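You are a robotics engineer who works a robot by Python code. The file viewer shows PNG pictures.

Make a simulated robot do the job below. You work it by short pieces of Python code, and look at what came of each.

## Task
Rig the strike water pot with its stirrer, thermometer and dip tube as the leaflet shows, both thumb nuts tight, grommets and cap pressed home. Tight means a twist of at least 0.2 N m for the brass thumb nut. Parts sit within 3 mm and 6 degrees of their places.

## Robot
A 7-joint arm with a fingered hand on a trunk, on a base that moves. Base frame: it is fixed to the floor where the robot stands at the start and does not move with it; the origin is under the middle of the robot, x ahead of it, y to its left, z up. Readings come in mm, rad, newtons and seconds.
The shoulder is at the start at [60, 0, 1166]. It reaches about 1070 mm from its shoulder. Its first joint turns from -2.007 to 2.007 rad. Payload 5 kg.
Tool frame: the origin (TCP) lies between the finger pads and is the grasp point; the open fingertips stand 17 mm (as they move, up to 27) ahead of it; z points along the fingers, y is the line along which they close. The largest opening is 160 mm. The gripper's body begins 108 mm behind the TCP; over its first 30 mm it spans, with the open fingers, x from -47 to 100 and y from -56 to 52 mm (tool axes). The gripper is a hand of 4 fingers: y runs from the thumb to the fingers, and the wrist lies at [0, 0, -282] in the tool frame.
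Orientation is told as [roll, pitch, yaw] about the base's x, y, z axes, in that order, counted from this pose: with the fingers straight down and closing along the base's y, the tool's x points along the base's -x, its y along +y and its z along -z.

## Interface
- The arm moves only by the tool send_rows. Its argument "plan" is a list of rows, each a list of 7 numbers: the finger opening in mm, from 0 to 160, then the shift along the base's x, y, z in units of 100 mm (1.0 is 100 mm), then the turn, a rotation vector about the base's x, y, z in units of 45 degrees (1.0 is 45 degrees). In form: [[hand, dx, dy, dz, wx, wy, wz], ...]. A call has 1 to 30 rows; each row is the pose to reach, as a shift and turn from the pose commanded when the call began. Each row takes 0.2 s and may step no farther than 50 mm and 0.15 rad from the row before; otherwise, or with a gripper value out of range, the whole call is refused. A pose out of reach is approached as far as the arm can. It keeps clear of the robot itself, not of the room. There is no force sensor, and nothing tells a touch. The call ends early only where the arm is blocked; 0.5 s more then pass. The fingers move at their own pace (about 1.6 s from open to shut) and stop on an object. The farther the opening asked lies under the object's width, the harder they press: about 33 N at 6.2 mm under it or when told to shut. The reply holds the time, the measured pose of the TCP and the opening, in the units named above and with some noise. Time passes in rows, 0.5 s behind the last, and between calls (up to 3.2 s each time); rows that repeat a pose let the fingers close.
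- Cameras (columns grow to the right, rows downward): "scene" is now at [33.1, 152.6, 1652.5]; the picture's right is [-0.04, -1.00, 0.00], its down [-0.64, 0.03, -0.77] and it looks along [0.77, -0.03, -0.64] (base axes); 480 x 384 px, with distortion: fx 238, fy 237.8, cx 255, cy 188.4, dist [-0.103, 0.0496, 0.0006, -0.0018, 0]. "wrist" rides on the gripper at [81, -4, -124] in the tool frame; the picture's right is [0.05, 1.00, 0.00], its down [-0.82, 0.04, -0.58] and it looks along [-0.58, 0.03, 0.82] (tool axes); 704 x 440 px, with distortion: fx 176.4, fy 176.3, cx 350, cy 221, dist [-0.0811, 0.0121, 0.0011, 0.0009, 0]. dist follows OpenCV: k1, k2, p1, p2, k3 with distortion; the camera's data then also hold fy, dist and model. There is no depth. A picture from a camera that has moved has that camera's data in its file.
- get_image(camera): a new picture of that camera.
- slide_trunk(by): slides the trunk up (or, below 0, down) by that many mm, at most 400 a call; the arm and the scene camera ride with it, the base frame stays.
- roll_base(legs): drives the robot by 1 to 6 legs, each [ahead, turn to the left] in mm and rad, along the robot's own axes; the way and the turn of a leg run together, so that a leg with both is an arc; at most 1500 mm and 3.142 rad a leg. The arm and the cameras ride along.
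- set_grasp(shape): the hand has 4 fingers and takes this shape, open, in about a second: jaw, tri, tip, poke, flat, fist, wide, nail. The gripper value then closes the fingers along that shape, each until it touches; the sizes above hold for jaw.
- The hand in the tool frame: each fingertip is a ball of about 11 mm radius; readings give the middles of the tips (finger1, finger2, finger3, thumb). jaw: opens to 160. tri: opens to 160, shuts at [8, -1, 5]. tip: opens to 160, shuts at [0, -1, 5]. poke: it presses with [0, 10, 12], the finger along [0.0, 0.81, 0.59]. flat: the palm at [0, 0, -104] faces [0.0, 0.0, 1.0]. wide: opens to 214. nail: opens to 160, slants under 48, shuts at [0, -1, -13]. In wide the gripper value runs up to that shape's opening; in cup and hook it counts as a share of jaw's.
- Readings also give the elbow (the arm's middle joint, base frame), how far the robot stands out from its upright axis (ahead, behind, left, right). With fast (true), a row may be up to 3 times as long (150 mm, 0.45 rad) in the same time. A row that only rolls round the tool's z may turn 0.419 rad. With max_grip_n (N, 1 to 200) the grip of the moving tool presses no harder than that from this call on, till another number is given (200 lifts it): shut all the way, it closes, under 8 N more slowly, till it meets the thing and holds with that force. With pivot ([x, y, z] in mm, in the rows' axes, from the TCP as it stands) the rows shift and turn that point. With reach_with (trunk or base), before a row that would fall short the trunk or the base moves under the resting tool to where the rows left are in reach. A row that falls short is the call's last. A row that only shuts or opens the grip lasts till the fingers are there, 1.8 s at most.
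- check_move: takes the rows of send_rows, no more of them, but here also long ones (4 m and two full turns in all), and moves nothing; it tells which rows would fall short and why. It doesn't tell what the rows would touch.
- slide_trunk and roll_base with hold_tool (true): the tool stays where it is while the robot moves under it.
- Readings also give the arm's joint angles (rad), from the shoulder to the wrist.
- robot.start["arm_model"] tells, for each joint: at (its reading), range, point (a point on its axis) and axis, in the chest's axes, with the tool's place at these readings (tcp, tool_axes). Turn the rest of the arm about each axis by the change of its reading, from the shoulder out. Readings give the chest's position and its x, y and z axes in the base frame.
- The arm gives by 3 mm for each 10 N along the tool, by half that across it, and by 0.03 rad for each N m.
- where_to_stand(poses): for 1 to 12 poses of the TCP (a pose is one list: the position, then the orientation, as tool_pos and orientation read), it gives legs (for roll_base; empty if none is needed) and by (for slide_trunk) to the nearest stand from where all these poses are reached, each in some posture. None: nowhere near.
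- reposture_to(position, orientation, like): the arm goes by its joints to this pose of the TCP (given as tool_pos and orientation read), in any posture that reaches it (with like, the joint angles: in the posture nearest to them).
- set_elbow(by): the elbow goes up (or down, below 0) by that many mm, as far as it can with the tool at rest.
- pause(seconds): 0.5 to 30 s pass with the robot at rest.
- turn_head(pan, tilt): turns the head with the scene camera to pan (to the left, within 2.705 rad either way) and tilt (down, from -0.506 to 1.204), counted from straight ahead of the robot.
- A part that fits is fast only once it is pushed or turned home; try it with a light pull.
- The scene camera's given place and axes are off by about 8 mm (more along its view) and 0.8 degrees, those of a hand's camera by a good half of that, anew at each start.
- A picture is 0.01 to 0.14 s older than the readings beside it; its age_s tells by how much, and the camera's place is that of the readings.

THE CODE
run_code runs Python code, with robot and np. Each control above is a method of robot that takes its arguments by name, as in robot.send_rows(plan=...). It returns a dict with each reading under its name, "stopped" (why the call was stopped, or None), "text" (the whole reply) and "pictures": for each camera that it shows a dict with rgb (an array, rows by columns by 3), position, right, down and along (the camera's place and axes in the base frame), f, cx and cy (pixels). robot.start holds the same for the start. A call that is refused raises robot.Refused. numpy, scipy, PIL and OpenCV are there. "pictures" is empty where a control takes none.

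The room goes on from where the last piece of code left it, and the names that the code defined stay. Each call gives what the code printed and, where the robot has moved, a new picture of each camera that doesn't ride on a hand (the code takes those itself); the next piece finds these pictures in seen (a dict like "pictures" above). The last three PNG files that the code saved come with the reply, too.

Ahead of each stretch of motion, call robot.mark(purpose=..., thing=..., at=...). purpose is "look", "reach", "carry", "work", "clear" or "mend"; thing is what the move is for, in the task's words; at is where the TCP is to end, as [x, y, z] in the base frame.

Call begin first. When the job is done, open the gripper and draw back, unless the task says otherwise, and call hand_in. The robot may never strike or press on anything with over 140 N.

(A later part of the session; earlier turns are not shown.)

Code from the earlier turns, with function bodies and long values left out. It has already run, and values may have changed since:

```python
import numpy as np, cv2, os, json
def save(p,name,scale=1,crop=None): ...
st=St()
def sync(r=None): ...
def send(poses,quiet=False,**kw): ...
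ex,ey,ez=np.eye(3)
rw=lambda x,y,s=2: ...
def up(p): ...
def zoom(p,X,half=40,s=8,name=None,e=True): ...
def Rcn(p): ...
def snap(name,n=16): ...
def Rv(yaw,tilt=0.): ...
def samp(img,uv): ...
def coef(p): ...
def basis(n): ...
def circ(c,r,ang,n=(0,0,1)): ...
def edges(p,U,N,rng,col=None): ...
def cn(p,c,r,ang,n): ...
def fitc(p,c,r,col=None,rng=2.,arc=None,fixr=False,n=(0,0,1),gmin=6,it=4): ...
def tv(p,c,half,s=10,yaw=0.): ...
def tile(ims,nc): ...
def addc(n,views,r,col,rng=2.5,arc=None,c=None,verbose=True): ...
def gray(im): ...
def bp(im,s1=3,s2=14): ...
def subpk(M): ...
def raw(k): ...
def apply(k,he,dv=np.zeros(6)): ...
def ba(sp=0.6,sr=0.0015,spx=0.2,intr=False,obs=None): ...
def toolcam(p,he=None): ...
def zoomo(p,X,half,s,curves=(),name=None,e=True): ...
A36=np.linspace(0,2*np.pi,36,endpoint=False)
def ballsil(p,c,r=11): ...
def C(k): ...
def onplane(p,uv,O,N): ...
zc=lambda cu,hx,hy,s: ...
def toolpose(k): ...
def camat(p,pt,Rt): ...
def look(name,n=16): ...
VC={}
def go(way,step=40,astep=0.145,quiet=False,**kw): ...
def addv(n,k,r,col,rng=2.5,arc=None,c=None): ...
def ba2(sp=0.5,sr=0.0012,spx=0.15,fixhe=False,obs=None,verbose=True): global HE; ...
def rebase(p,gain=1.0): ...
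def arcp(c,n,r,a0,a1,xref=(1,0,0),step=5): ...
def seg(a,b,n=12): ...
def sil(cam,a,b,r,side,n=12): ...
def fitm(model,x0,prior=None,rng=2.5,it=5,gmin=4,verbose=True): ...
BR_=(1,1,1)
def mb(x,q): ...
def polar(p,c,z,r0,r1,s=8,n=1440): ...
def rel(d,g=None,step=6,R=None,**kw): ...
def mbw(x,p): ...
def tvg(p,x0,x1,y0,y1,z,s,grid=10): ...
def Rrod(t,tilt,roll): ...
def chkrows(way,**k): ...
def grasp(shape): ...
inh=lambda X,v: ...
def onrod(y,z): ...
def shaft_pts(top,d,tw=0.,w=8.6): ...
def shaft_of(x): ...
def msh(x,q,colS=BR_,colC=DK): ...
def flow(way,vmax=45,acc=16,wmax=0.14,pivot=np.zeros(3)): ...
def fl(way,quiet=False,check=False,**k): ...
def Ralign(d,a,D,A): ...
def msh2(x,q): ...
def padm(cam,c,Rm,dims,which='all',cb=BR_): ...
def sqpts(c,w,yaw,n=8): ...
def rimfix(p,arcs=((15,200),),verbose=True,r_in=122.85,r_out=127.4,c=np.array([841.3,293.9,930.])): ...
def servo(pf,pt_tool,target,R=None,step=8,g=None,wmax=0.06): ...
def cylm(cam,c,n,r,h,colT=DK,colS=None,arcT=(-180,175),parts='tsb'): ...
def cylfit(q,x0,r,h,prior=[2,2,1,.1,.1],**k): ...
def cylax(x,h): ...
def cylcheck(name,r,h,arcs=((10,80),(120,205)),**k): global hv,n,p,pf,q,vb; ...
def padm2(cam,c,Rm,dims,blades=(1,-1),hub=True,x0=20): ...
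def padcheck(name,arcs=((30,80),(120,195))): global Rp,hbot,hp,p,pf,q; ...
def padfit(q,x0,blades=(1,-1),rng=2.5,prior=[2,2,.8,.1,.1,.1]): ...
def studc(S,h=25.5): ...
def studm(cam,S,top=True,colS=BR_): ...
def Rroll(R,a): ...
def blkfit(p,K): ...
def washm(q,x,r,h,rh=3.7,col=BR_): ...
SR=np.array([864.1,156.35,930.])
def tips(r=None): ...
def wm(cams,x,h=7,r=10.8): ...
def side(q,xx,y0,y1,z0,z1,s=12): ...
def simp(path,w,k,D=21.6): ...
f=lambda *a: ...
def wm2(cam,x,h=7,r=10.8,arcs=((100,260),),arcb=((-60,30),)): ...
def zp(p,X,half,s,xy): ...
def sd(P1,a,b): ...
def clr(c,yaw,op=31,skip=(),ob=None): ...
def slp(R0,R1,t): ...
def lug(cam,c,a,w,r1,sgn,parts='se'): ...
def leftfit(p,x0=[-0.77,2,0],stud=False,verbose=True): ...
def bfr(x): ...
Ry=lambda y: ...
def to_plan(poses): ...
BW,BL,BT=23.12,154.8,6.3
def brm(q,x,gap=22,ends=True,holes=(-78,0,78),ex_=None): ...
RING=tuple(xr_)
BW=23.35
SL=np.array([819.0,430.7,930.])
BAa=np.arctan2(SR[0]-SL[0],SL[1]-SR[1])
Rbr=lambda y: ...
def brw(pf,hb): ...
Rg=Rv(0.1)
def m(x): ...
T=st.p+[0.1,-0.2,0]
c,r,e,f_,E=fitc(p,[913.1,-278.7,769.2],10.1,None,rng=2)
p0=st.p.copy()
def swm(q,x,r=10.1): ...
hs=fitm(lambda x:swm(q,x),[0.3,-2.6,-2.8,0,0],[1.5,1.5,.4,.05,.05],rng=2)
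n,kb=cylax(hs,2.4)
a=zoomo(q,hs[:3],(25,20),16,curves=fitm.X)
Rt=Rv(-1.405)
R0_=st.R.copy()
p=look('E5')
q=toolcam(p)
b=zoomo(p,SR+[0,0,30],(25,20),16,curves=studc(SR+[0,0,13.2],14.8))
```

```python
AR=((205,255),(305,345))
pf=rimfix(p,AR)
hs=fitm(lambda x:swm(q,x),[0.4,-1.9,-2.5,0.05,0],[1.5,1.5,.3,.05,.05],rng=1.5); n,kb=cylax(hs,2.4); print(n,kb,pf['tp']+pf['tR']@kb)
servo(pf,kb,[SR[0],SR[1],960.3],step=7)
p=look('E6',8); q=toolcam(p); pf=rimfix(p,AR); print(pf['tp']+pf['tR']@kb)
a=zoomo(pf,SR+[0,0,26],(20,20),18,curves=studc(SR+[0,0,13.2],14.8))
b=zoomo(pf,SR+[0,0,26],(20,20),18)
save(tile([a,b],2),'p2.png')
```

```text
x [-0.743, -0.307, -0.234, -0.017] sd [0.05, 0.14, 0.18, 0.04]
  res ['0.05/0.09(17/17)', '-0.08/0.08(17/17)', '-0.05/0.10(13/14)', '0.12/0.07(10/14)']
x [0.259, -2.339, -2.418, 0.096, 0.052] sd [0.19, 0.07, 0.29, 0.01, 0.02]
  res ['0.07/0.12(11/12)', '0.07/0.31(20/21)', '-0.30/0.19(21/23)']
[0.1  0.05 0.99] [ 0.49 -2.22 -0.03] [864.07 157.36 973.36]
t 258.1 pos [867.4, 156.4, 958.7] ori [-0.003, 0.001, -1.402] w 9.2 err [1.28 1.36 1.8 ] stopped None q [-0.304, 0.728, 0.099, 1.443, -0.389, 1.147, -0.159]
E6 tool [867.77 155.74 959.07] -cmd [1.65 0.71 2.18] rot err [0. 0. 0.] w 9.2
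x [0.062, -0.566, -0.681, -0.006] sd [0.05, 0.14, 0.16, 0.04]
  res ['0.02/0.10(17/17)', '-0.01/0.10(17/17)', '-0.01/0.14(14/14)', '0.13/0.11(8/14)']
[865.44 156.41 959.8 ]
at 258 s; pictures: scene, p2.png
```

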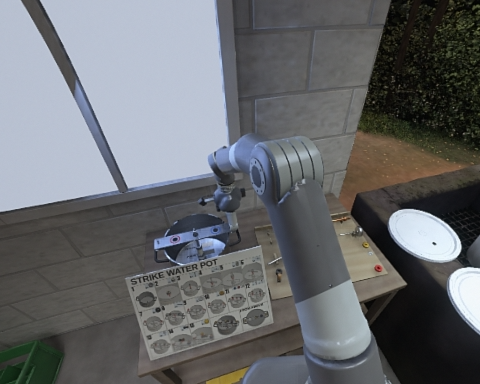

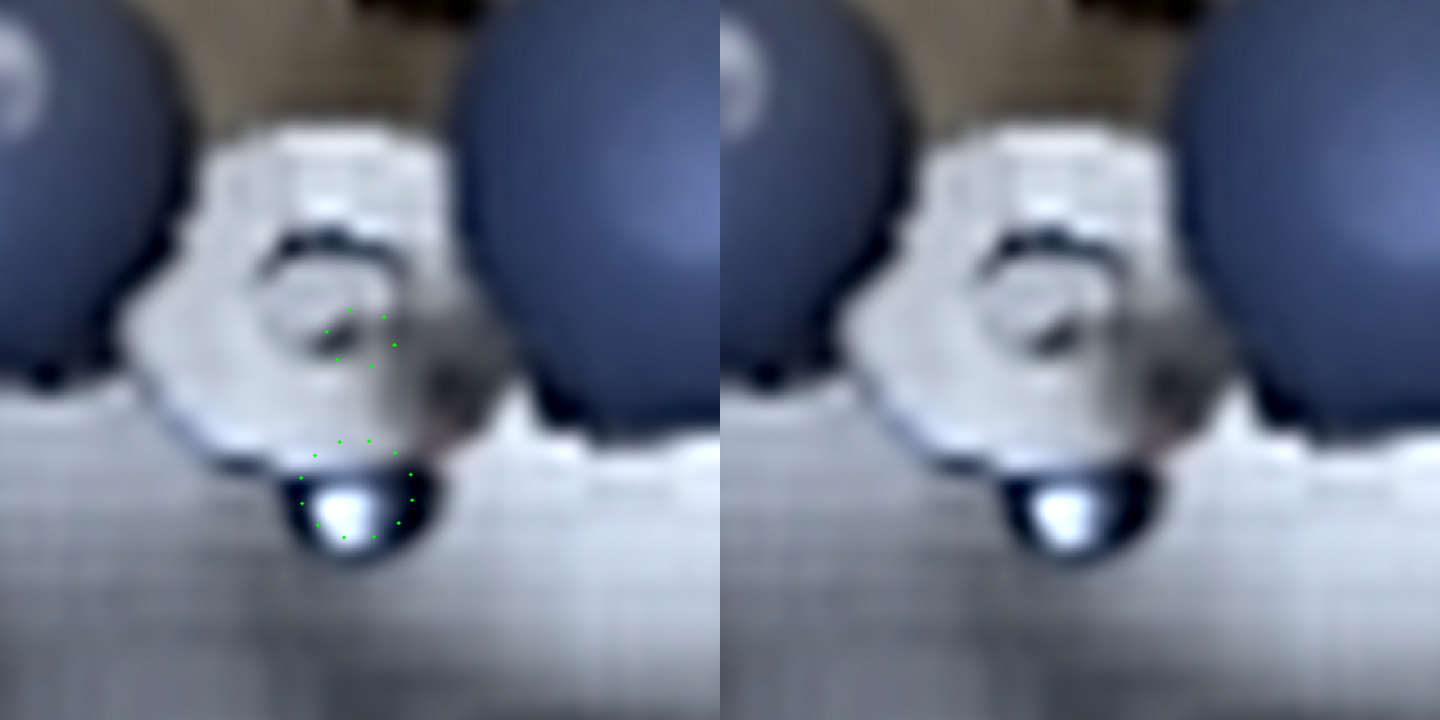

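```python
rel([-1.5,0,-1.8])
p=look('E7',8); q=toolcam(p); pf=rimfix(p,AR); W=pf['tp']+pf['tR']@kb; print(W)
a=zoomo(pf,SR+[0,0,26],(20,20),18,curves=studc(SR+[0,0,13.2],14.8))
if np.linalg.norm((W-SR)[:2])<0.9:
    d=SR-W; go([(st.p+[d[0]*.7,d[1]*.7,-4],None,None,2.5),(st.p+[d[0]*.7,d[1]*.7,-10],None,None,4)])
    p=look('E8',8); pf=rimfix(p,AR); print(pf['tp']+pf['tR']@kb)
b=zoomo(pf,SR+[0,0,22],(20,20),18)
save(tile([a,b],2),'p2.png')
```

```text
t 258.8 pos [865.2, 156.9, 958.6] ori [-0.003, 0.001, -1.402] w 9.2 err [0.58 1.86 3.5 ] stopped None q [-0.304, 0.724, 0.099, 1.454, -0.386, 1.138, -0.155]
E7 tool [865.53 155.79 958.08] -cmd [0.91 0.76 2.98] rot err [0. 0. 0.] w 9.2
x [-0.249, 0.089, 0.064, 0.015] sd [0.05, 0.13, 0.15, 0.04]
  res ['0.05/0.12(17/17)', '-0.05/0.13(17/17)', '-0.09/0.11(13/14)', '0.03/0.17(9/14)']
[863.52 155.81 958.06]
t 260.0 pos [866.3, 155.9, 947.1] ori [-0.003, 0.001, -1.402] w 9.2 err [1.27 0.49 2.  ] stopped None q [-0.304, 0.74, 0.099, 1.456, -0.382, 1.115, -0.148]
E8 tool [866.79 155.36 946.58] -cmd [ 1.76 -0.05  1.48] rot err [0.   0.   0.01] w 9.2
x [0.33, -0.186, -0.21, 0.04] sd [0.05, 0.14, 0.14, 0.03]
  res ['0.05/0.12(17/17)', '-0.07/0.24(17/17)', '-0.03/0.11(12/14)', '0.03/0.16(9/14)']
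[864.19 155.65 946.83]
at 260 s; pictures: scene, p2.png
```

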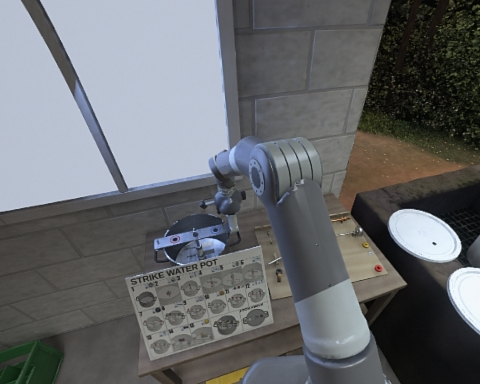

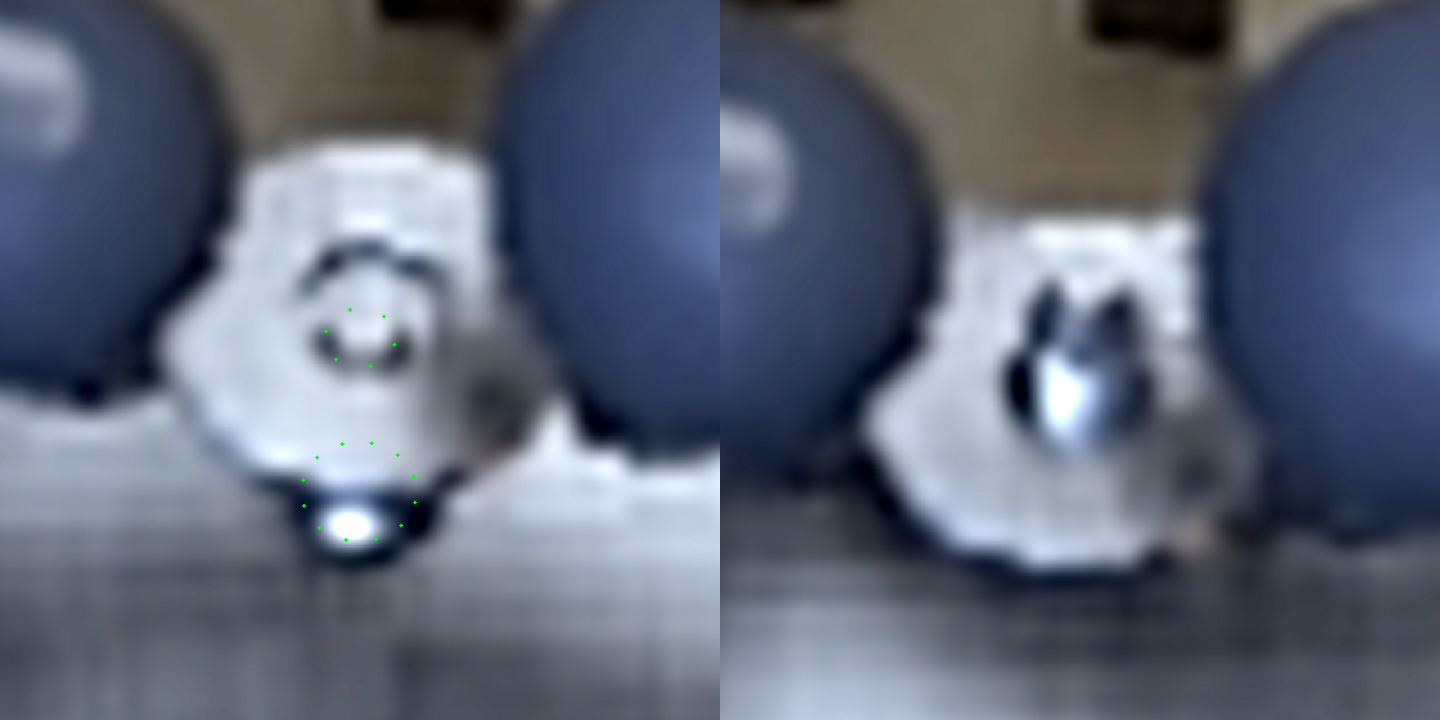

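```python
robot.mark(purpose='clear',thing='steel washer on right stud',at=[866,156,975])
p0=st.p+[0,0,-1]; R0_=st.R.copy()
send([(p0,R0_,0),(p0,R0_,25),(p0+[0,0,8],R0_,25),(p0+[0,0,28],R0_,25)],quiet=True)
p=look('E9',6); a=zoomo(p,SR+[0,0,18],(25,25),12)
W2=np.array([763.3,-439.3,767.]); Rg=Rv(-0.3)
robot.mark(purpose='reach',thing='second steel washer',at=[763,-438,766])
fl([([862,60,980],Rv(-1.25),25),([820,-200,920],Rv(-0.75),25),(W2+[5,25,70],Rv(-0.33),25),(W2+[0,0,28]-Rg@[0,-1.3,0],Rg,25)],check=True)
p=look('E10'); print(st.last['fingertips']); save(up(p),'p1.png',2)
c,r,e,f_,E=fitc(p,[763.3,-439.3,769.2],10,None,rng=3); print(c,r,e,f_,inh(c,p))
b=zoomo(p,c,(25,25),12,curves=[circ(c,r,A36)]); save(tile([a,b],2),'p2.png')
```

```text
E9 tool [865.34 157.21 975.11] -cmd [0.31 1.79 3.01] rot err [0.   0.   0.01] w 25.0
t 265.8 pos [764.1, -438.6, 795.2] ori [-0.002, -0.004, -0.298] w 25.0 err [ 0.42 -0.54  0.2 ] stopped None q [0.747, 1.054, 0.236, 1.321, -0.534, 0.932, -2.04]
E10 tool [ 763.87 -438.47  795.26] -cmd [ 0.18 -0.41  0.26] rot err [-0. -0.  0.] w 25.0
[[30.1, 125.1, -15.0], [0.5, 22.8, -11.2], [-30.1, 121.8, -11.9], [0.6, -26.6, -13.1]]
[ 763.38 -439.65  769.2 ] 9.707593552129572 0.13626979841637635 1.0 [ 0.17 -1.24 26.06]
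at 266 s; pictures: scene, p1.png, p2.png
```

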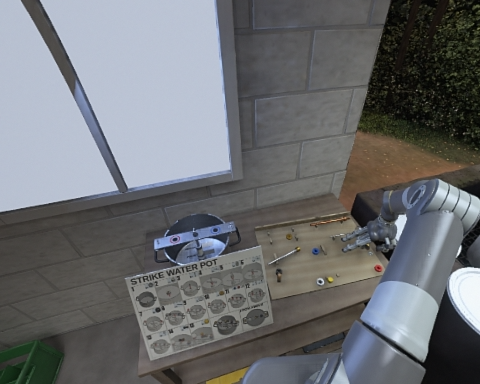

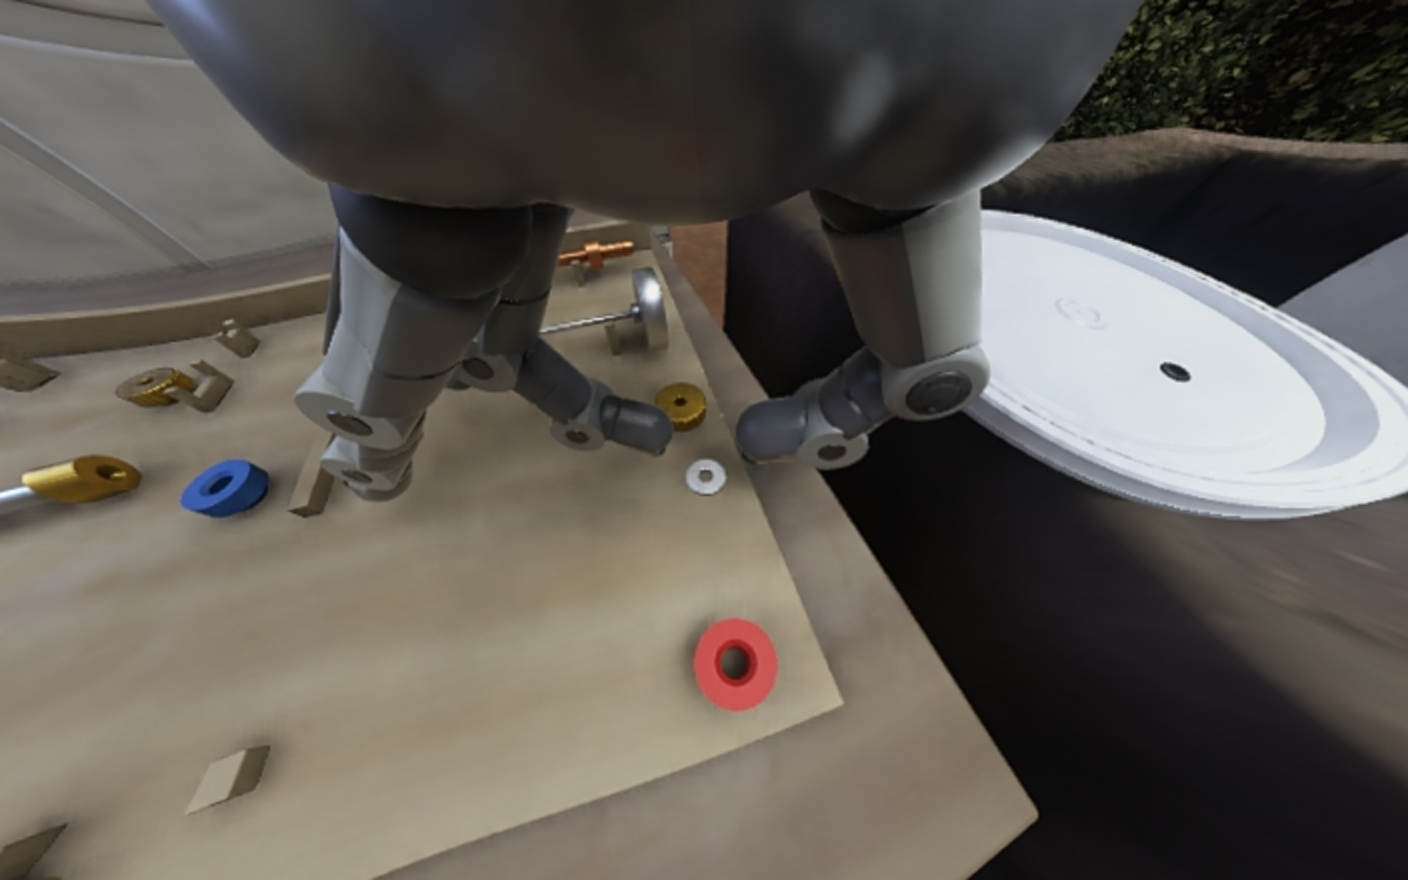

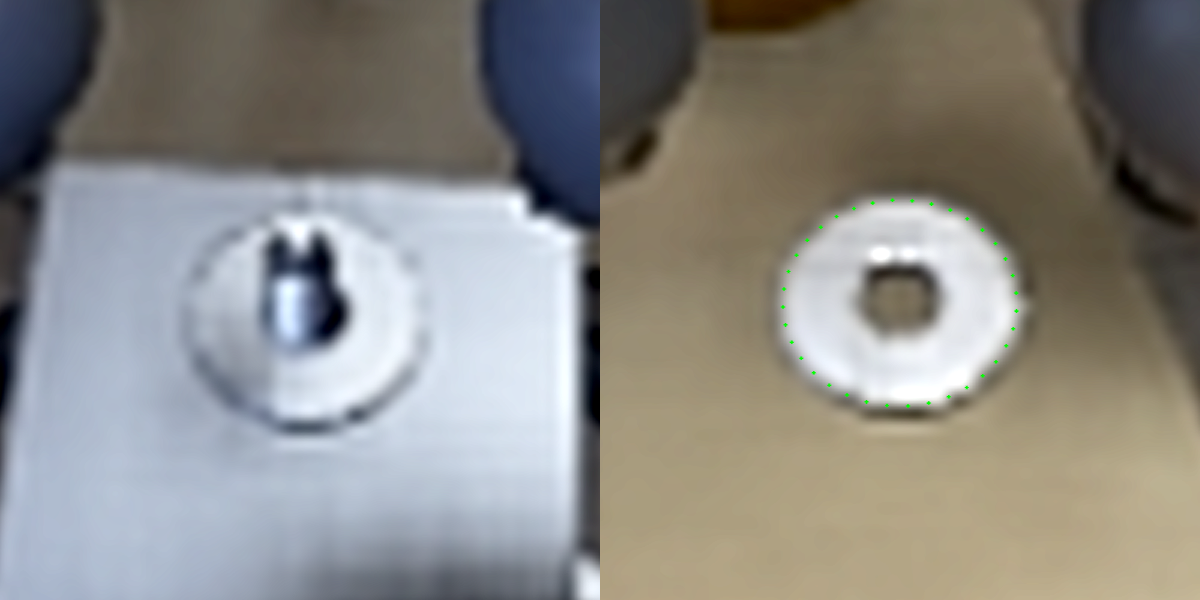

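```python
T=st.p+p['tR']@[0.2,0.8,0]; T[2]=763.2
go([(T+[0,0,7],Rg,None,14),(T,Rg,None,3.5)])
p=look('E11',8); q=toolcam(p); print(st.last['fingertips'])
c,r,e,f_,E=fitc(p,[763.4,-439.6,769.2],10,None,rng=2); print(c,r,e,f_,inh(c,p))
zoomo(p,c,(60,30),10,curves=[circ(c,r,A36)],name='p1.png');
```

```text
t 266.8 pos [763.5, -437.6, 767.9] ori [-0.003, -0.006, -0.3] w 25.2 err [-0.23 -0.37  4.7 ] stopped None q [0.738, 1.107, 0.229, 1.302, -0.532, 0.888, -2.018]
E11 tool [ 764.32 -437.63  766.71] -cmd [ 0.59 -0.39  3.51] rot err [-0. -0.  0.] w 25.2
[[30.1, 125.1, -15.0], [0.2, 23.3, -11.7], [-30.1, 121.8, -11.9], [0.6, -26.6, -13.1]]
[ 763.98 -440.59  769.2 ] 9.901193315482226 0.0719734275210005 1.0 [-0.56 -2.94 -2.48]
at 267 s; pictures: scene, p1.png
```

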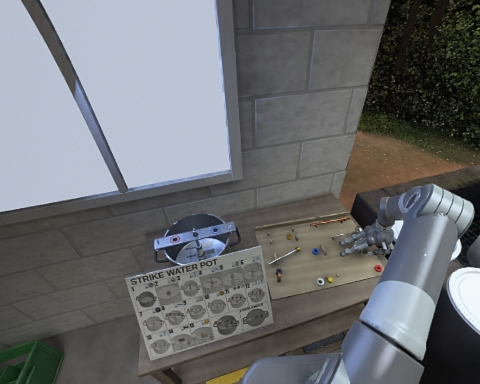

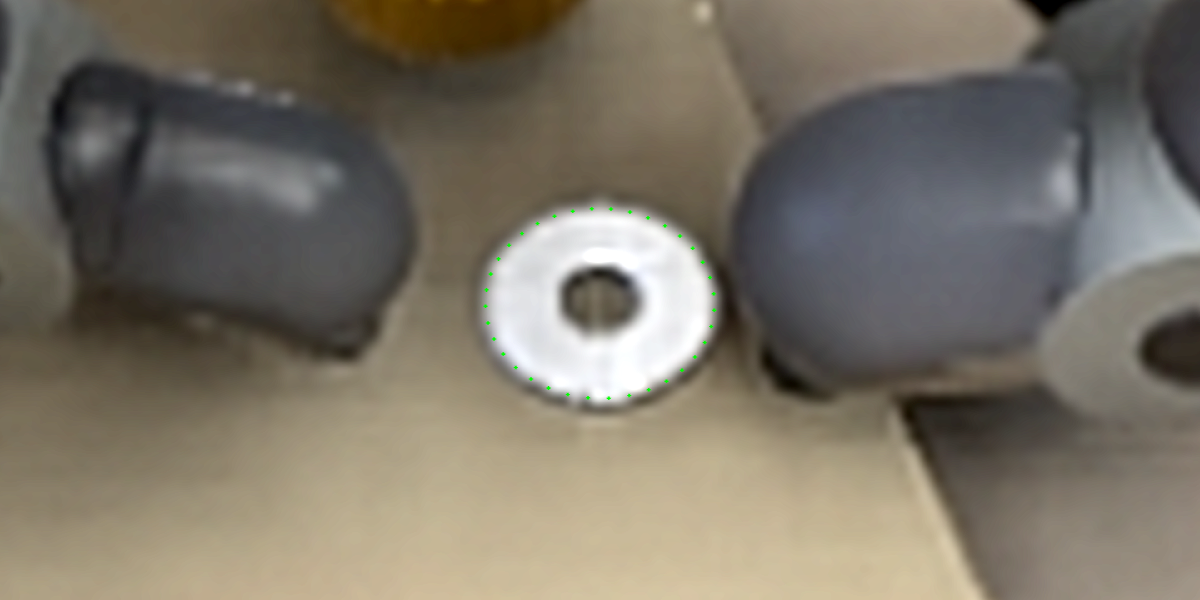

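```python
robot.mark(purpose='carry',thing='second steel washer',at=[764,-438,785])
p0=st.p+[0,0,-0.7]
send([(p0,Rg,0)]*3,max_grip_n=8); print(st.last['fingertips'])
p=look('E12',2); a=zoomo(toolcam(p),np.array([0,-1.5,-3.]),(45,22),10)
send([(p0+[0,0,6],Rg,0),(p0+[0,0,14],Rg,0),(p0+[0,0,22],Rg,0)]); print(st.last['fingertips'])
p=look('E13',8); q=toolcam(p); b=zoomo(q,np.array([0,-1.5,-3.]),(45,22),10)
save(tile([a,b],1),'p1.png')
hs=fitm(lambda x:swm(q,x),[0.,-2.3,-2.5,0.05,0],[1.5,1.5,.3,.05,.05],rng=2); n,kb=cylax(hs,2.4); print(n,kb)
```

```text
t 267.9 pos [763.7, -437.7, 767.5] ori [-0.003, -0.006, -0.3] w 12.1 err [-0.03 -0.47  5.  ] stopped None q [0.738, 1.107, 0.229, 1.304, -0.534, 0.885, -2.016]
[[30.1, 123.5, -13.7], [-0.7, 15.1, -11.9], [-29.7, 123.5, -13.7], [0.3, -20.5, -13.8]]
E12 tool [ 764.37 -437.7   766.19] -cmd [ 0.65 -0.46  3.69] rot err [-0. -0.  0.] w 12.1
t 268.9 pos [763.4, -436.4, 786.1] ori [-0.002, -0.006, -0.298] w 9.9 err [-0.33  0.83  1.6 ] stopped None q [0.742, 1.068, 0.234, 1.321, -0.534, 0.911, -2.026]
[[29.7, 100.7, 2.7], [-0.1, 15.0, -10.8], [-30.5, 99.7, 1.9], [0.3, -20.5, -13.8]]
E13 tool [ 764.93 -436.65  786.09] -cmd [1.2  0.58 1.59] rot err [-0. -0.  0.] w 9.9
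x [-0.567, -2.151, -2.426, 0.102, 0.006] sd [0.19, 0.06, 0.29, 0.01, 0.02]
  res ['0.06/0.12(12/12)', '0.05/0.26(21/21)', '-0.08/0.09(23/23)']
[0.1  0.01 0.99] [-0.32 -2.14 -0.04]
at 269 s; pictures: scene, p1.png
```

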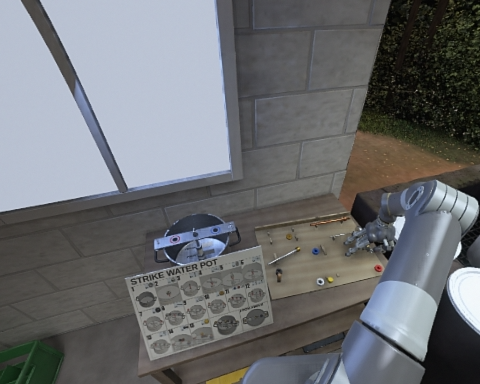

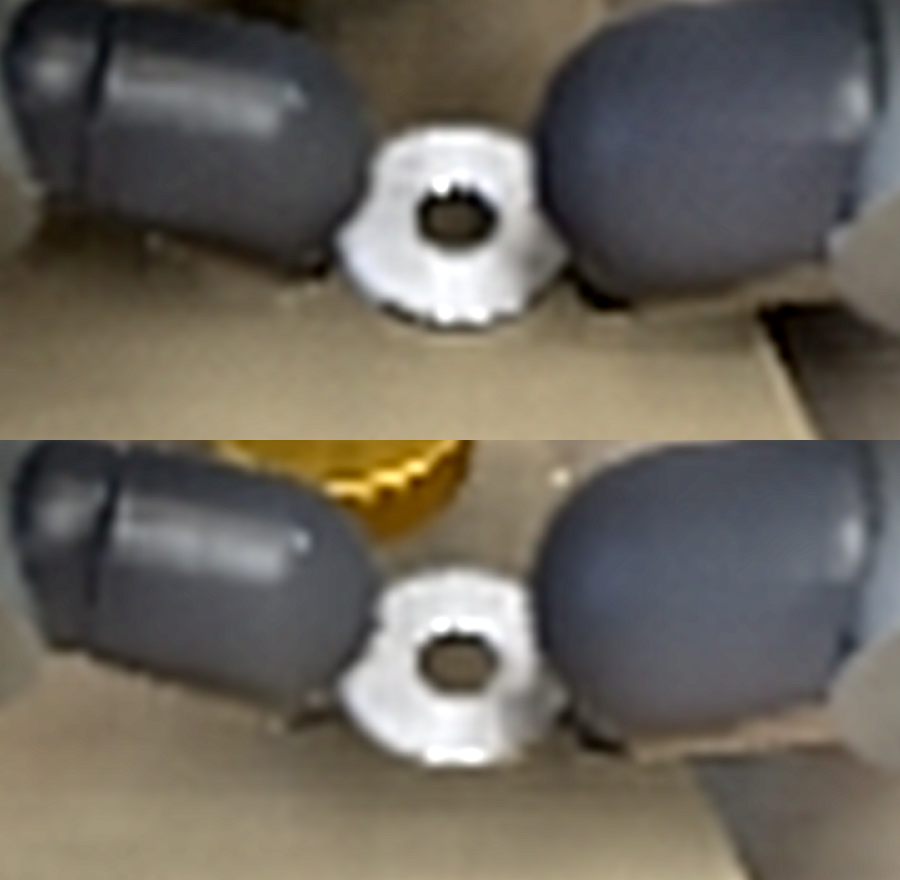

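```python
Rt=Rv(-1.405); R0_=st.R.copy()
robot.mark(purpose='carry',thing='second steel washer onto left stud',at=[820,433,947])
fl([([770,-415,835],slp(R0_,Rt,.08),0),([815,-200,945],slp(R0_,Rt,.5),0),([850,60,1005],slp(R0_,Rt,.9),0),([838,290,1012],Rt,0),([821,415,995],Rt,0),([817.5,432.3,968],Rt,0)],pivot=kb,check=True,acc=12)
p=look('E14'); q=toolcam(p); print(st.last['fingertips'])
hs=fitm(lambda x:swm(q,x),hs,[1.5,1.5,.3,.05,.05],rng=1.5); n,kb=cylax(hs,2.4); print(n,kb)
BU=np.array([-np.sin(BAa),np.cos(BAa),0]); BV=np.array([np.cos(BAa),np.sin(BAa),0]); BC=np.array([841.3,293.8,943.2])
zoomo(p,SL+[0,-50,13],(90,90),5,curves=[circ(BC+BU*78,RING[0],A36),circ(BC+BU*78,RING[1],A36),seg(BC+BU*BL+BV*BW,BC+BU*BL-BV*BW),seg(BC+BU*BL+BV*BW,BC+BV*BW),seg(BC+BU*BL-BV*BW,BC-BV*BW)],name='p1.png');
```

```text
t 274.2 pos [818.7, 431.5, 969.8] ori [-0.001, 0.001, -1.399] w 9.8 err [-0.85 -1.47  1.84] stopped None q [-0.714, 0.951, 0.119, 1.004, -0.506, 1.412, 0.148]
E14 tool [818.96 431.45 969.44] -cmd [-0.59 -1.52  1.48] rot err [-0.    0.    0.01] w 9.8
[[29.2, 98.4, 3.6], [-0.1, 13.7, -11.5], [-30.5, 94.5, 4.2], [0.3, -20.5, -13.8]]
x [-0.509, -2.446, -2.334, 0.183, 0.056] sd [0.2, 0.08, 0.29, 0.01, 0.02]
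  res ['0.20/0.28(12/12)', '-0.06/0.38(19/21)', '0.12/0.55(22/23)']
[0.18 0.06 0.98] [-0.08 -2.31  0.02]
at 274 s; pictures: scene, p1.png
```

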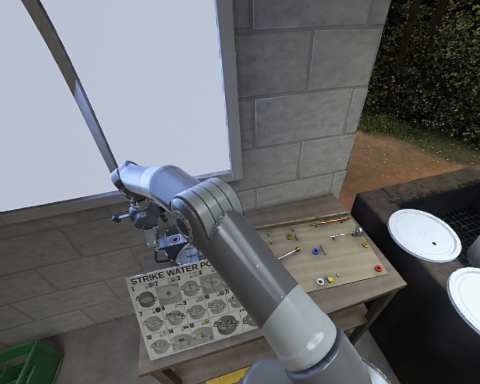

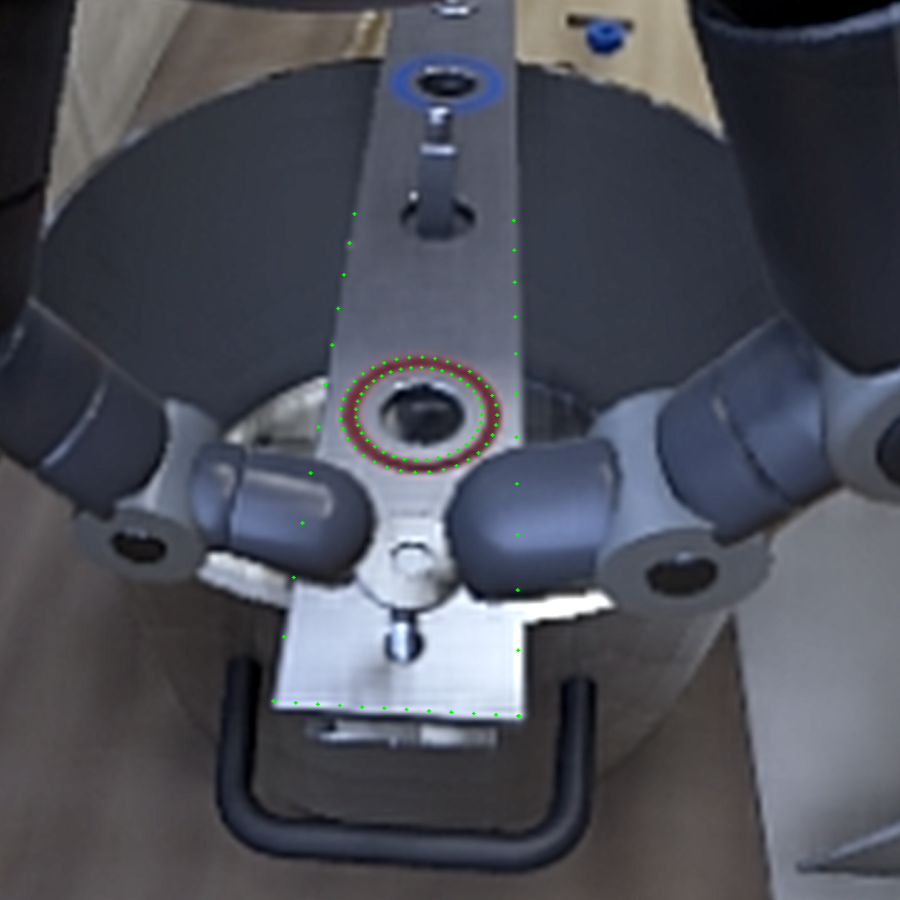

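```python
def brfixL(p,x0=[-0.7,0.8,0],verbose=True,near=True):
    def m(x):
        c=BC+x[:3]; o=[(p,arcp(c+BU*78,ez,r_,-170,170,ex,10),None,c+BU*78) for r_ in RING]
        o+=[(p,seg(c+BU*BL+BV*20,c+BU*BL-BV*20,10),None,c)]
        for s_ in(1,-1):
            o+=[(p,seg(c+BU*a0+BV*BW*s_,c+BU*a1+BV*BW*s_,10),None,c) for a0,a1 in(((-100,60),(140,152)) if near else ((-100,60),))]
        return o
    x=fitm(m,x0,[2,2,2],rng=2.5,verbose=verbose); o=dict(p); o['position']=p['position']-x; o['tp']=p['tp']-x; return o
pf=brfixL(p)
def m(x):
    S=np.array([x[0],x[1],943.2]); return [(pf,sil(pf,S+[0,0,6],S+[0,0,10],2.9,s_,5),BR_,S+[0,0,8]) for s_ in(1,-1)]+[(pf,arcp(np.array([x[2],x[3],943.2]),ez,4.2,-120,120,pf['position']-S,15),BR_,S)]
xs=fitm(m,[819,430.7,818.7,431.3],[1,.4,1,1],rng=1.5)
print(pf['tp']+pf['tR']@kb)
a=zoomo(pf,SL+[0,0,26],(20,20),18,curves=studc(SL+[0,0,13.2],14.8)+fitm.X)
b=zoomo(q,hs[:3],(20,20),18,curves=[X for _,X,_,_ in swm(q,hs)])
save(tile([a,b],2),'p2.png')
```

```text
x [-1.024, 1.593, 1.653] sd [0.05, 0.14, 0.18]
  res ['0.00/0.15(35/35)', '0.09/0.14(35/35)', '0.09/0.18(10/10)', '-0.16/0.19(10/10)', '-0.26/0.06(10/10)', '-0.28/0.13(10/10)', '0.07/0.02(10/10)']
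x [818.914, 430.515, 818.614, 432.222] sd [0.14, 0.39, 0.09, 0.11]
  res ['0.31/0.04(5/5)', '0.36/0.09(5/5)', '0.10/0.23(17/17)']
[817.72 429.39 967.77]
at 274 s; pictures: p2.png
```

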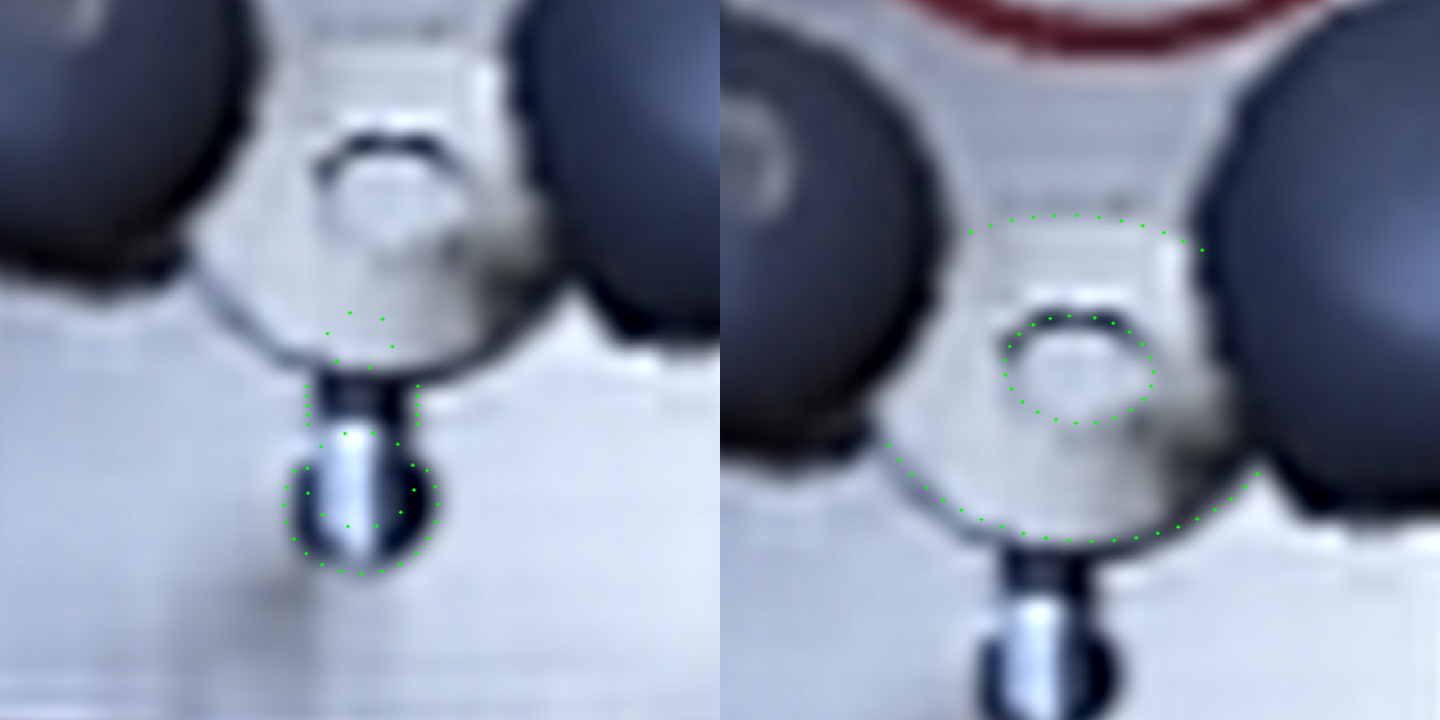

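```python
servo(pf,kb,[818.5,431.0,959.5],step=5)
p=look('E15',8); q=toolcam(p); pf=brfixL(p,[-1,1.6,1.2]); W=pf['tp']+pf['tR']@kb; print(W)
S2=np.array([818.8,431.4,930])
a=zoomo(pf,S2+[0,0,26],(20,20),18,curves=studc(S2+[0,0,13.2],14.8))
b=zoomo(pf,S2+[0,0,26],(20,20),18)
save(tile([a,b],2),'p2.png')
```

```text
t 275.1 pos [819.8, 435.0, 961.4] ori [-0.003, 0.001, -1.399] w 9.8 err [-0.53  0.42  1.71] stopped None q [-0.716, 0.967, 0.119, 0.993, -0.504, 1.405, 0.154]
E15 tool [820.68 434.38 960.79] -cmd [ 0.35 -0.2   1.1 ] rot err [0.   0.   0.01] w 9.8
x [-0.313, 1.806, 1.21] sd [0.05, 0.14, 0.17]
  res ['0.09/0.17(35/35)', '0.05/0.16(35/35)', '0.12/0.21(10/10)', '-0.04/0.22(10/10)', '-0.18/0.06(10/10)', '-0.29/0.18(10/10)', '-0.12/0.07(10/10)']
[818.73 432.11 959.56]
at 275 s; pictures: scene, p2.png
```

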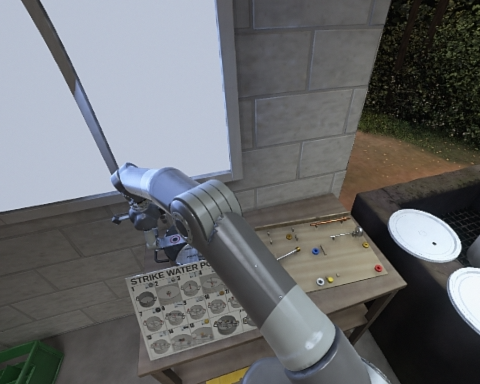

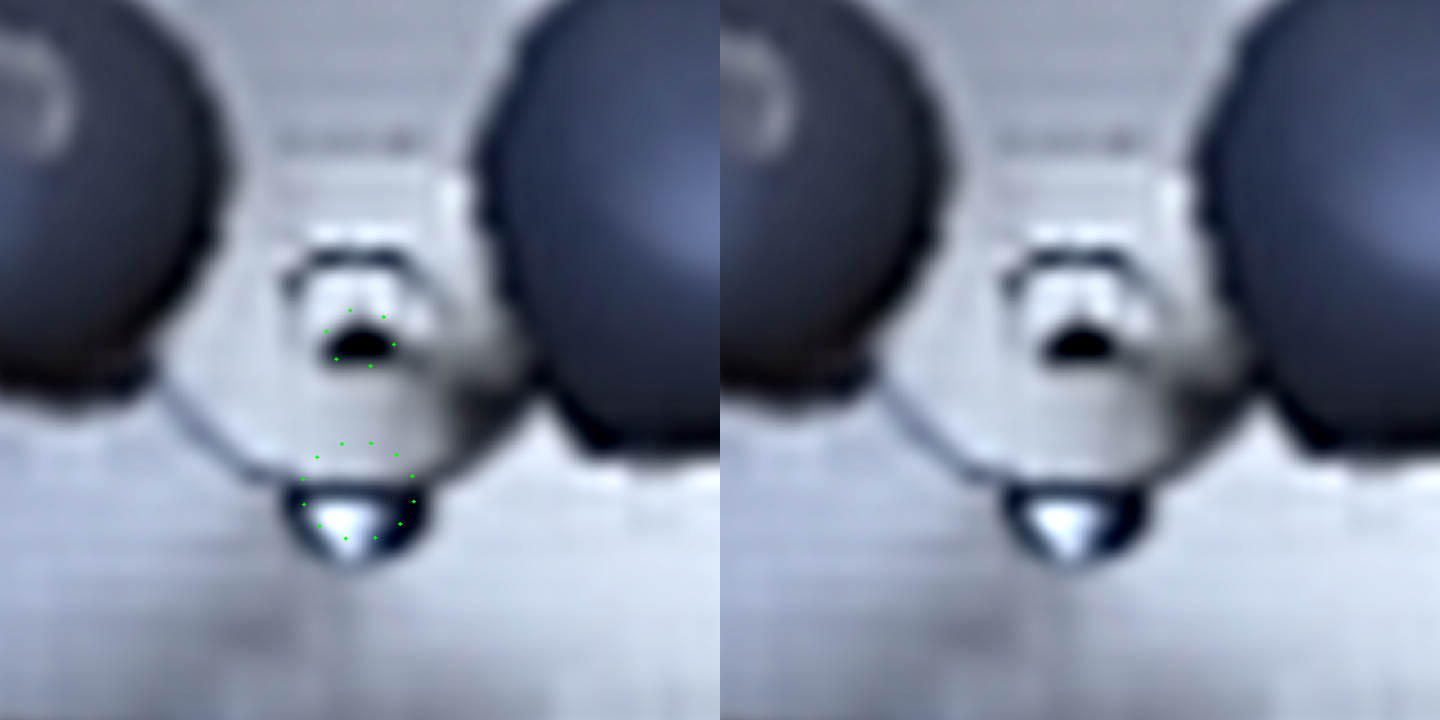

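```python
go([(st.p+[0,-0.3,-5],None,None,2.5),(st.p+[0,-0.3,-12],None,None,4)])
p=look('E16',8); print(p['tp']+p['tR']@kb)
b=zoomo(p,SL+[0,0,22],(25,20),18,name='p2.png')
# thumb nuts: collect the best stored views
N1=np.array([907,-102,775.]); N2=np.array([803,-436,775.])
ims=[zoomo(VC[k],N1,(22,20),9) for k in('K21','Q2','P1','Q1')]+[zoomo(VC[k],N2,(30,26.5),6.6) if 0 else zoomo(VC[k],N2,(33,30),6) for k in('K22','E1','E10','E13')]
save(tile(ims,4),'p1.png')
```

```text
t 276.4 pos [822.0, 434.5, 949.2] ori [-0.003, 0.001, -1.399] w 9.8 err [1.67 0.22 1.51] stopped None q [-0.714, 0.983, 0.119, 0.993, -0.499, 1.386, 0.161]
E16 tool [821.78 434.09 949.26] -cmd [ 1.45 -0.19  1.57] rot err [0. 0. 0.] w 9.8
[819.52 433.62 949.24]
at 276 s; pictures: scene, p2.png, p1.png
```

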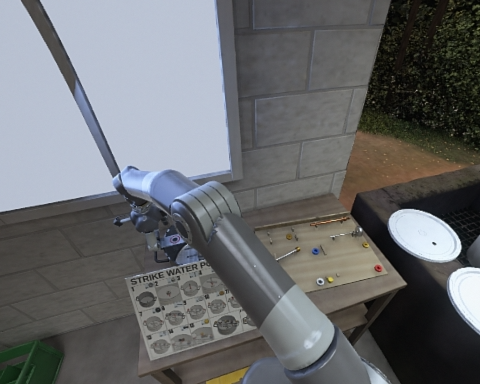

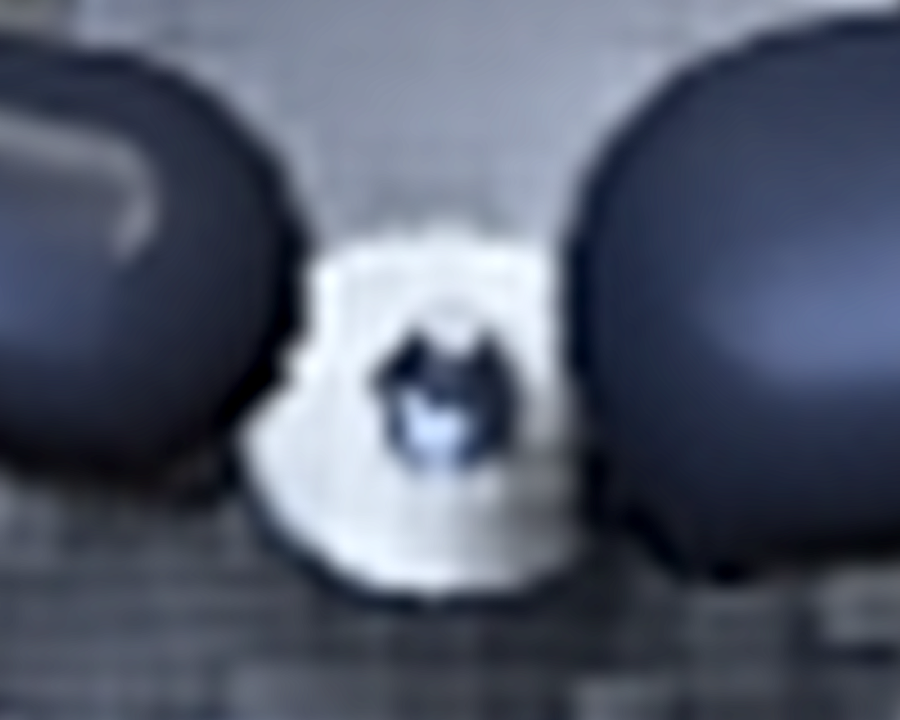

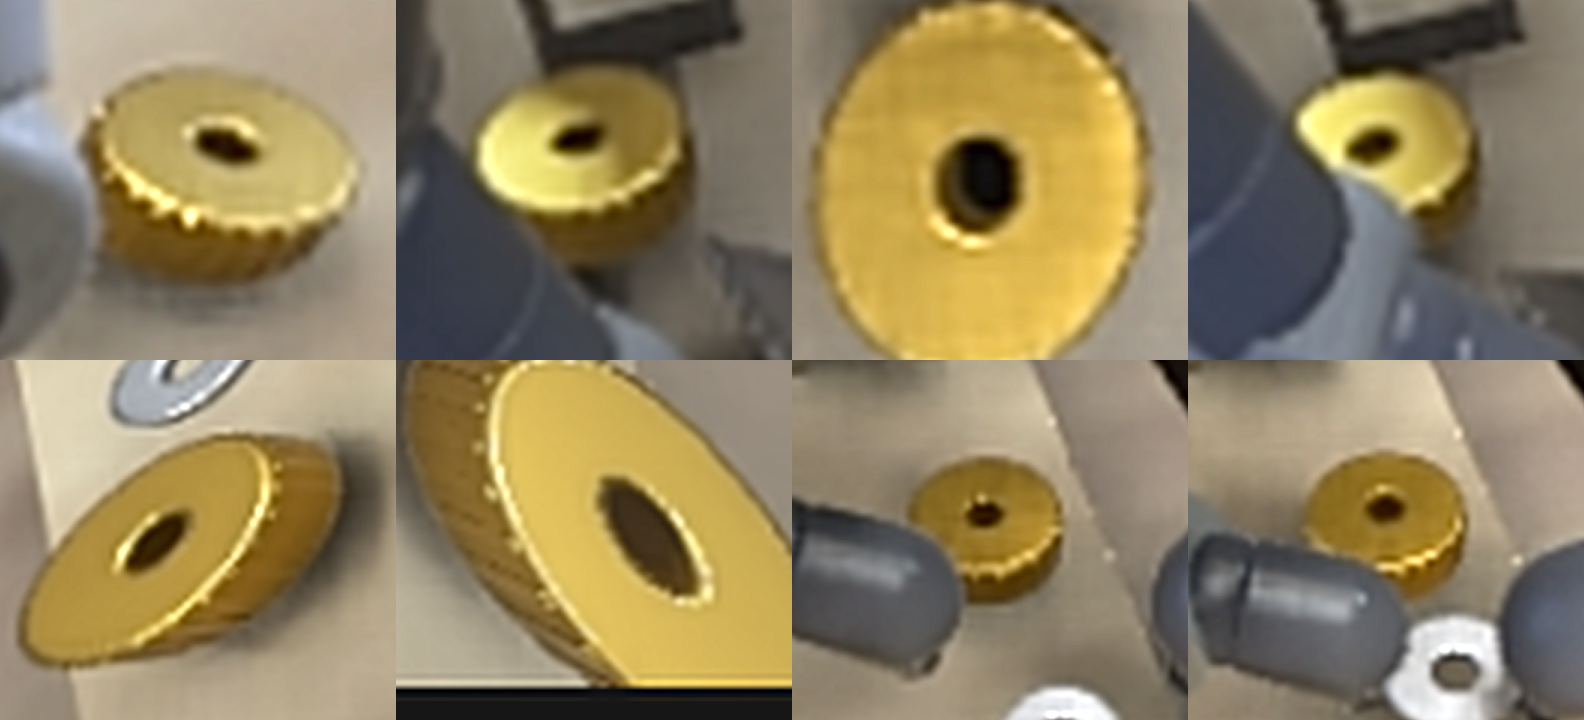

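```python
def nutm(cam,c,r,h,top=(-180,175),bot=(-60,60),far=None):
    xr=cam['position']-c; o=[]
    if top: o.append((cam,arcp(c,ez,r,*top,xr,8),None,c))
    if bot: o.append((cam,arcp(c-ez*h,ez,r,*bot,xr,8),None,c-ez*h/2))
    return o
def m(x):
    c=x[:3]; return nutm(VC['K21'],c,x[3],x[4],(110,260),(-35,60))+nutm(VC['Q2'],c,x[3],x[4],(100,250),(0,60))+nutm(VC['P1'],c,x[3],x[4],(-180,175),None)+nutm(VC['K6'],c,x[3],x[4],(100,260))+nutm(VC['E5'],c,x[3],x[4],(100,260))+nutm(VC['T1'],c,x[3],x[4],(100,260))
xn1=fitm(m,[907,-102,778.6,14,12],[3,3,3,1,2],rng=2.5); X1=fitm.X
def m(x):
    c=x[:3]; return nutm(VC['K22'],c,x[3],x[4],(100,260))+nutm(VC['E10'],c,x[3],x[4],(130,265),(0,65))+nutm(VC['E13'],c,x[3],x[4],(120,265),None)+nutm(VC['T3'],c,x[3],x[4],(100,260))+nutm(VC['T2'],c,x[3],x[4],(100,260))
xn2=fitm(m,[803,-436,778.6,14,12],[3,3,3,1,2],rng=2.5)
cv_=lambda x:[circ(x[:3],x[3],A36),(circ(x[:3]-ez*x[4],x[3],A36),(255,0,0))]
ims=[zoomo(VC[k],xn1[:3],(22,20),9,curves=cv_(xn1)) for k in('K21','Q2','P1','T1')]+[zoomo(VC[k],xn2[:3],(33,30),6,curves=cv_(xn2)) for k in('K22','T3','E10','T2')]
save(tile(ims,4),'p1.png')
```

```text
x [906.927, -102.436, 782.075, 12.882, 10.474] sd [0.04, 0.04, 0.09, 0.03, 0.17]
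  res ['0.21/0.33(16/19)', '-0.66/0.41(9/12)', '-0.26/0.40(19/19)', '0.14/0.33(8/8)', '0.01/0.32(45/45)', '0.20/0.33(21/21)', '0.03/0.07(9/16)', '0.01/0.51(21/21)', '0.16/0.35(16/16)', '0.14/0.18(21/21)', '0.11/0.31(11/16)']
x [804.338, -435.128, 781.213, 13.369, 16.982] sd [0.06, 0.06, 0.12, 0.09, 0.25]
  res ['0.03/0.28(21/21)', '0.19/0.58(16/16)', '-0.01/0.24(17/17)', '-0.19/0.26(4/9)', '0.06/0.60(15/19)', '-0.36/0.35(12/21)', '0.60/0.31(5/16)', '-0.36/0.50(21/21)', '-0.21/0.44(11/16)']
at 276 s; pictures: p1.png
```

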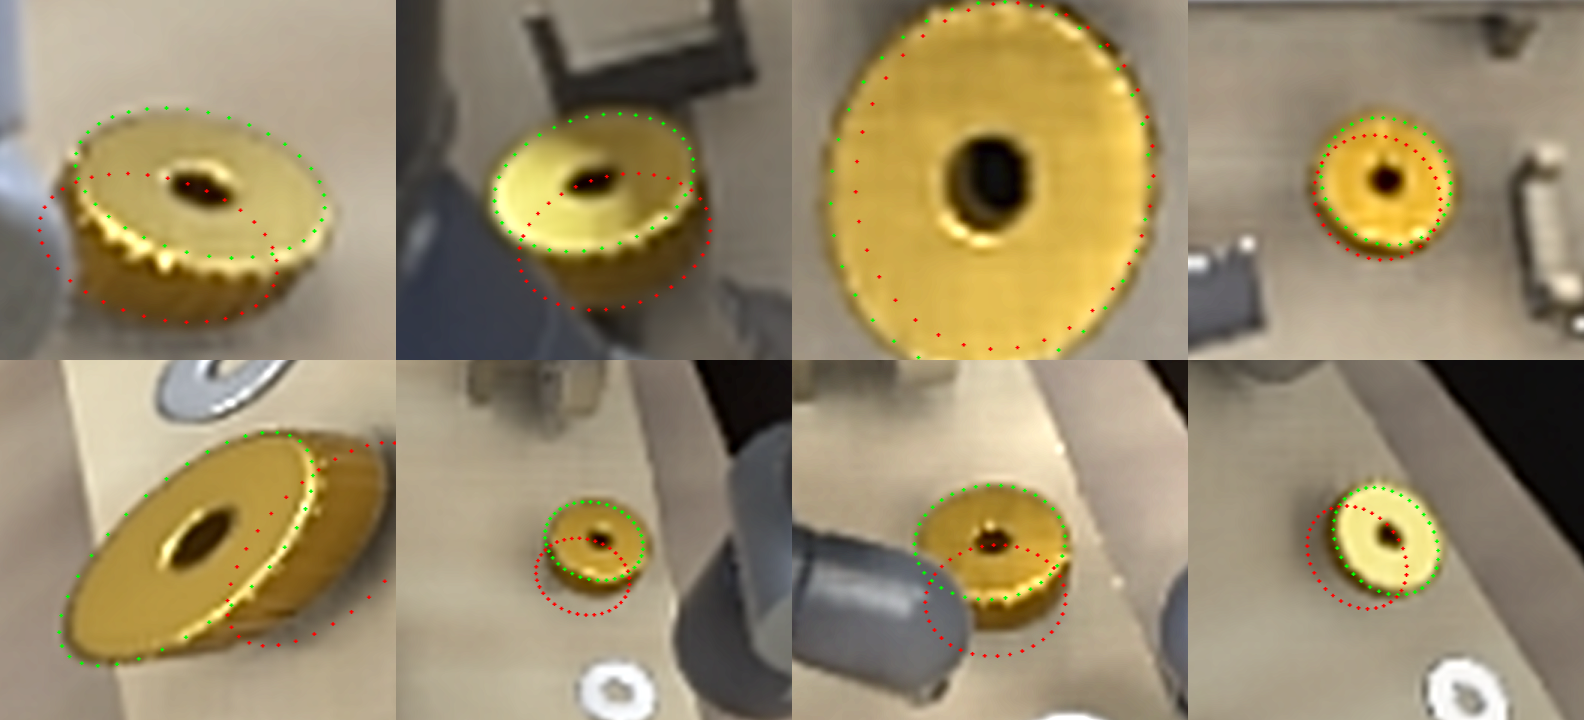

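```python
robot.mark(purpose='clear',thing='steel washer on left stud',at=[821,434,1000])
p0=st.p+[0,0,-3]; R0_=st.R.copy()
send([(p0,R0_,0),(p0,R0_,25),(p0+[0,0,8],R0_,25),(p0+[0,0,30],R0_,30),(p0+[4,-10,60],R0_,50)],quiet=True)
p=look('E17',6); a=zoomo(p,SL+[0,0,18],(25,25),12)
grasp('tip')
N1=np.array([906.9,-102.4,781.6]); Rg=Rv(-np.pi/2)
robot.mark(purpose='reach',thing='first brass thumb nut',at=[908,-102,787])
fl([([845,280,1030],Rv(-1.45),36),([885,20,990],Rv(-1.52),36),(N1+[0,18,85],Rg,36),(N1+[0,0,38]-Rg@[0,-1,0],Rg,36)],check=True)
p=look('N1'); print(st.last['fingertips']); save(up(p),'p1.png',2)
x=fitm(lambda x:nutm(p,x[:3],13.4,10,(100,260)),N1,[3,3,.1],rng=2.5); print(inh(x,p))
b=zoomo(p,x,(25,25),12,curves=fitm.X); save(tile([a,b],2),'p2.png')
```

```text
E17 tool [ 826.34  424.43 1006.33] -cmd [2.01 0.15 1.64] rot err [0.   0.   0.01] w 49.9
279.6 tip 158.9 [[30.3, 120.3, -12.4], [0.3, 87.4, 7.0], [-30.0, 124.8, -14.9], [-0.1, -90.1, 4.6]]
t 283.3 pos [910.1, -101.4, 822.0] ori [0.001, 0.0, -1.571] w 37.0 err [2.2 1.  2.4] stopped None q [0.068, 0.986, 0.051, 1.351, -0.305, 0.939, -0.347]
N1 tool [ 909.68 -102.44  821.49] -cmd [ 1.78 -0.04  1.89] rot err [ 0. -0. -0.] w 37.0
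[[29.9, 122.3, -12.4], [0.3, 27.8, 6.0], [-29.2, 124.5, -15.0], [0.7, -31.5, 4.5]]
x [907.865, -102.308, 781.514] sd [0.1, 0.1, 0.1]
  res ['0.35/0.12(21/21)', '0.36/0.15(16/16)']
[ 0.1  -1.85 39.97]
at 283 s; pictures: scene, p1.png, p2.png
```

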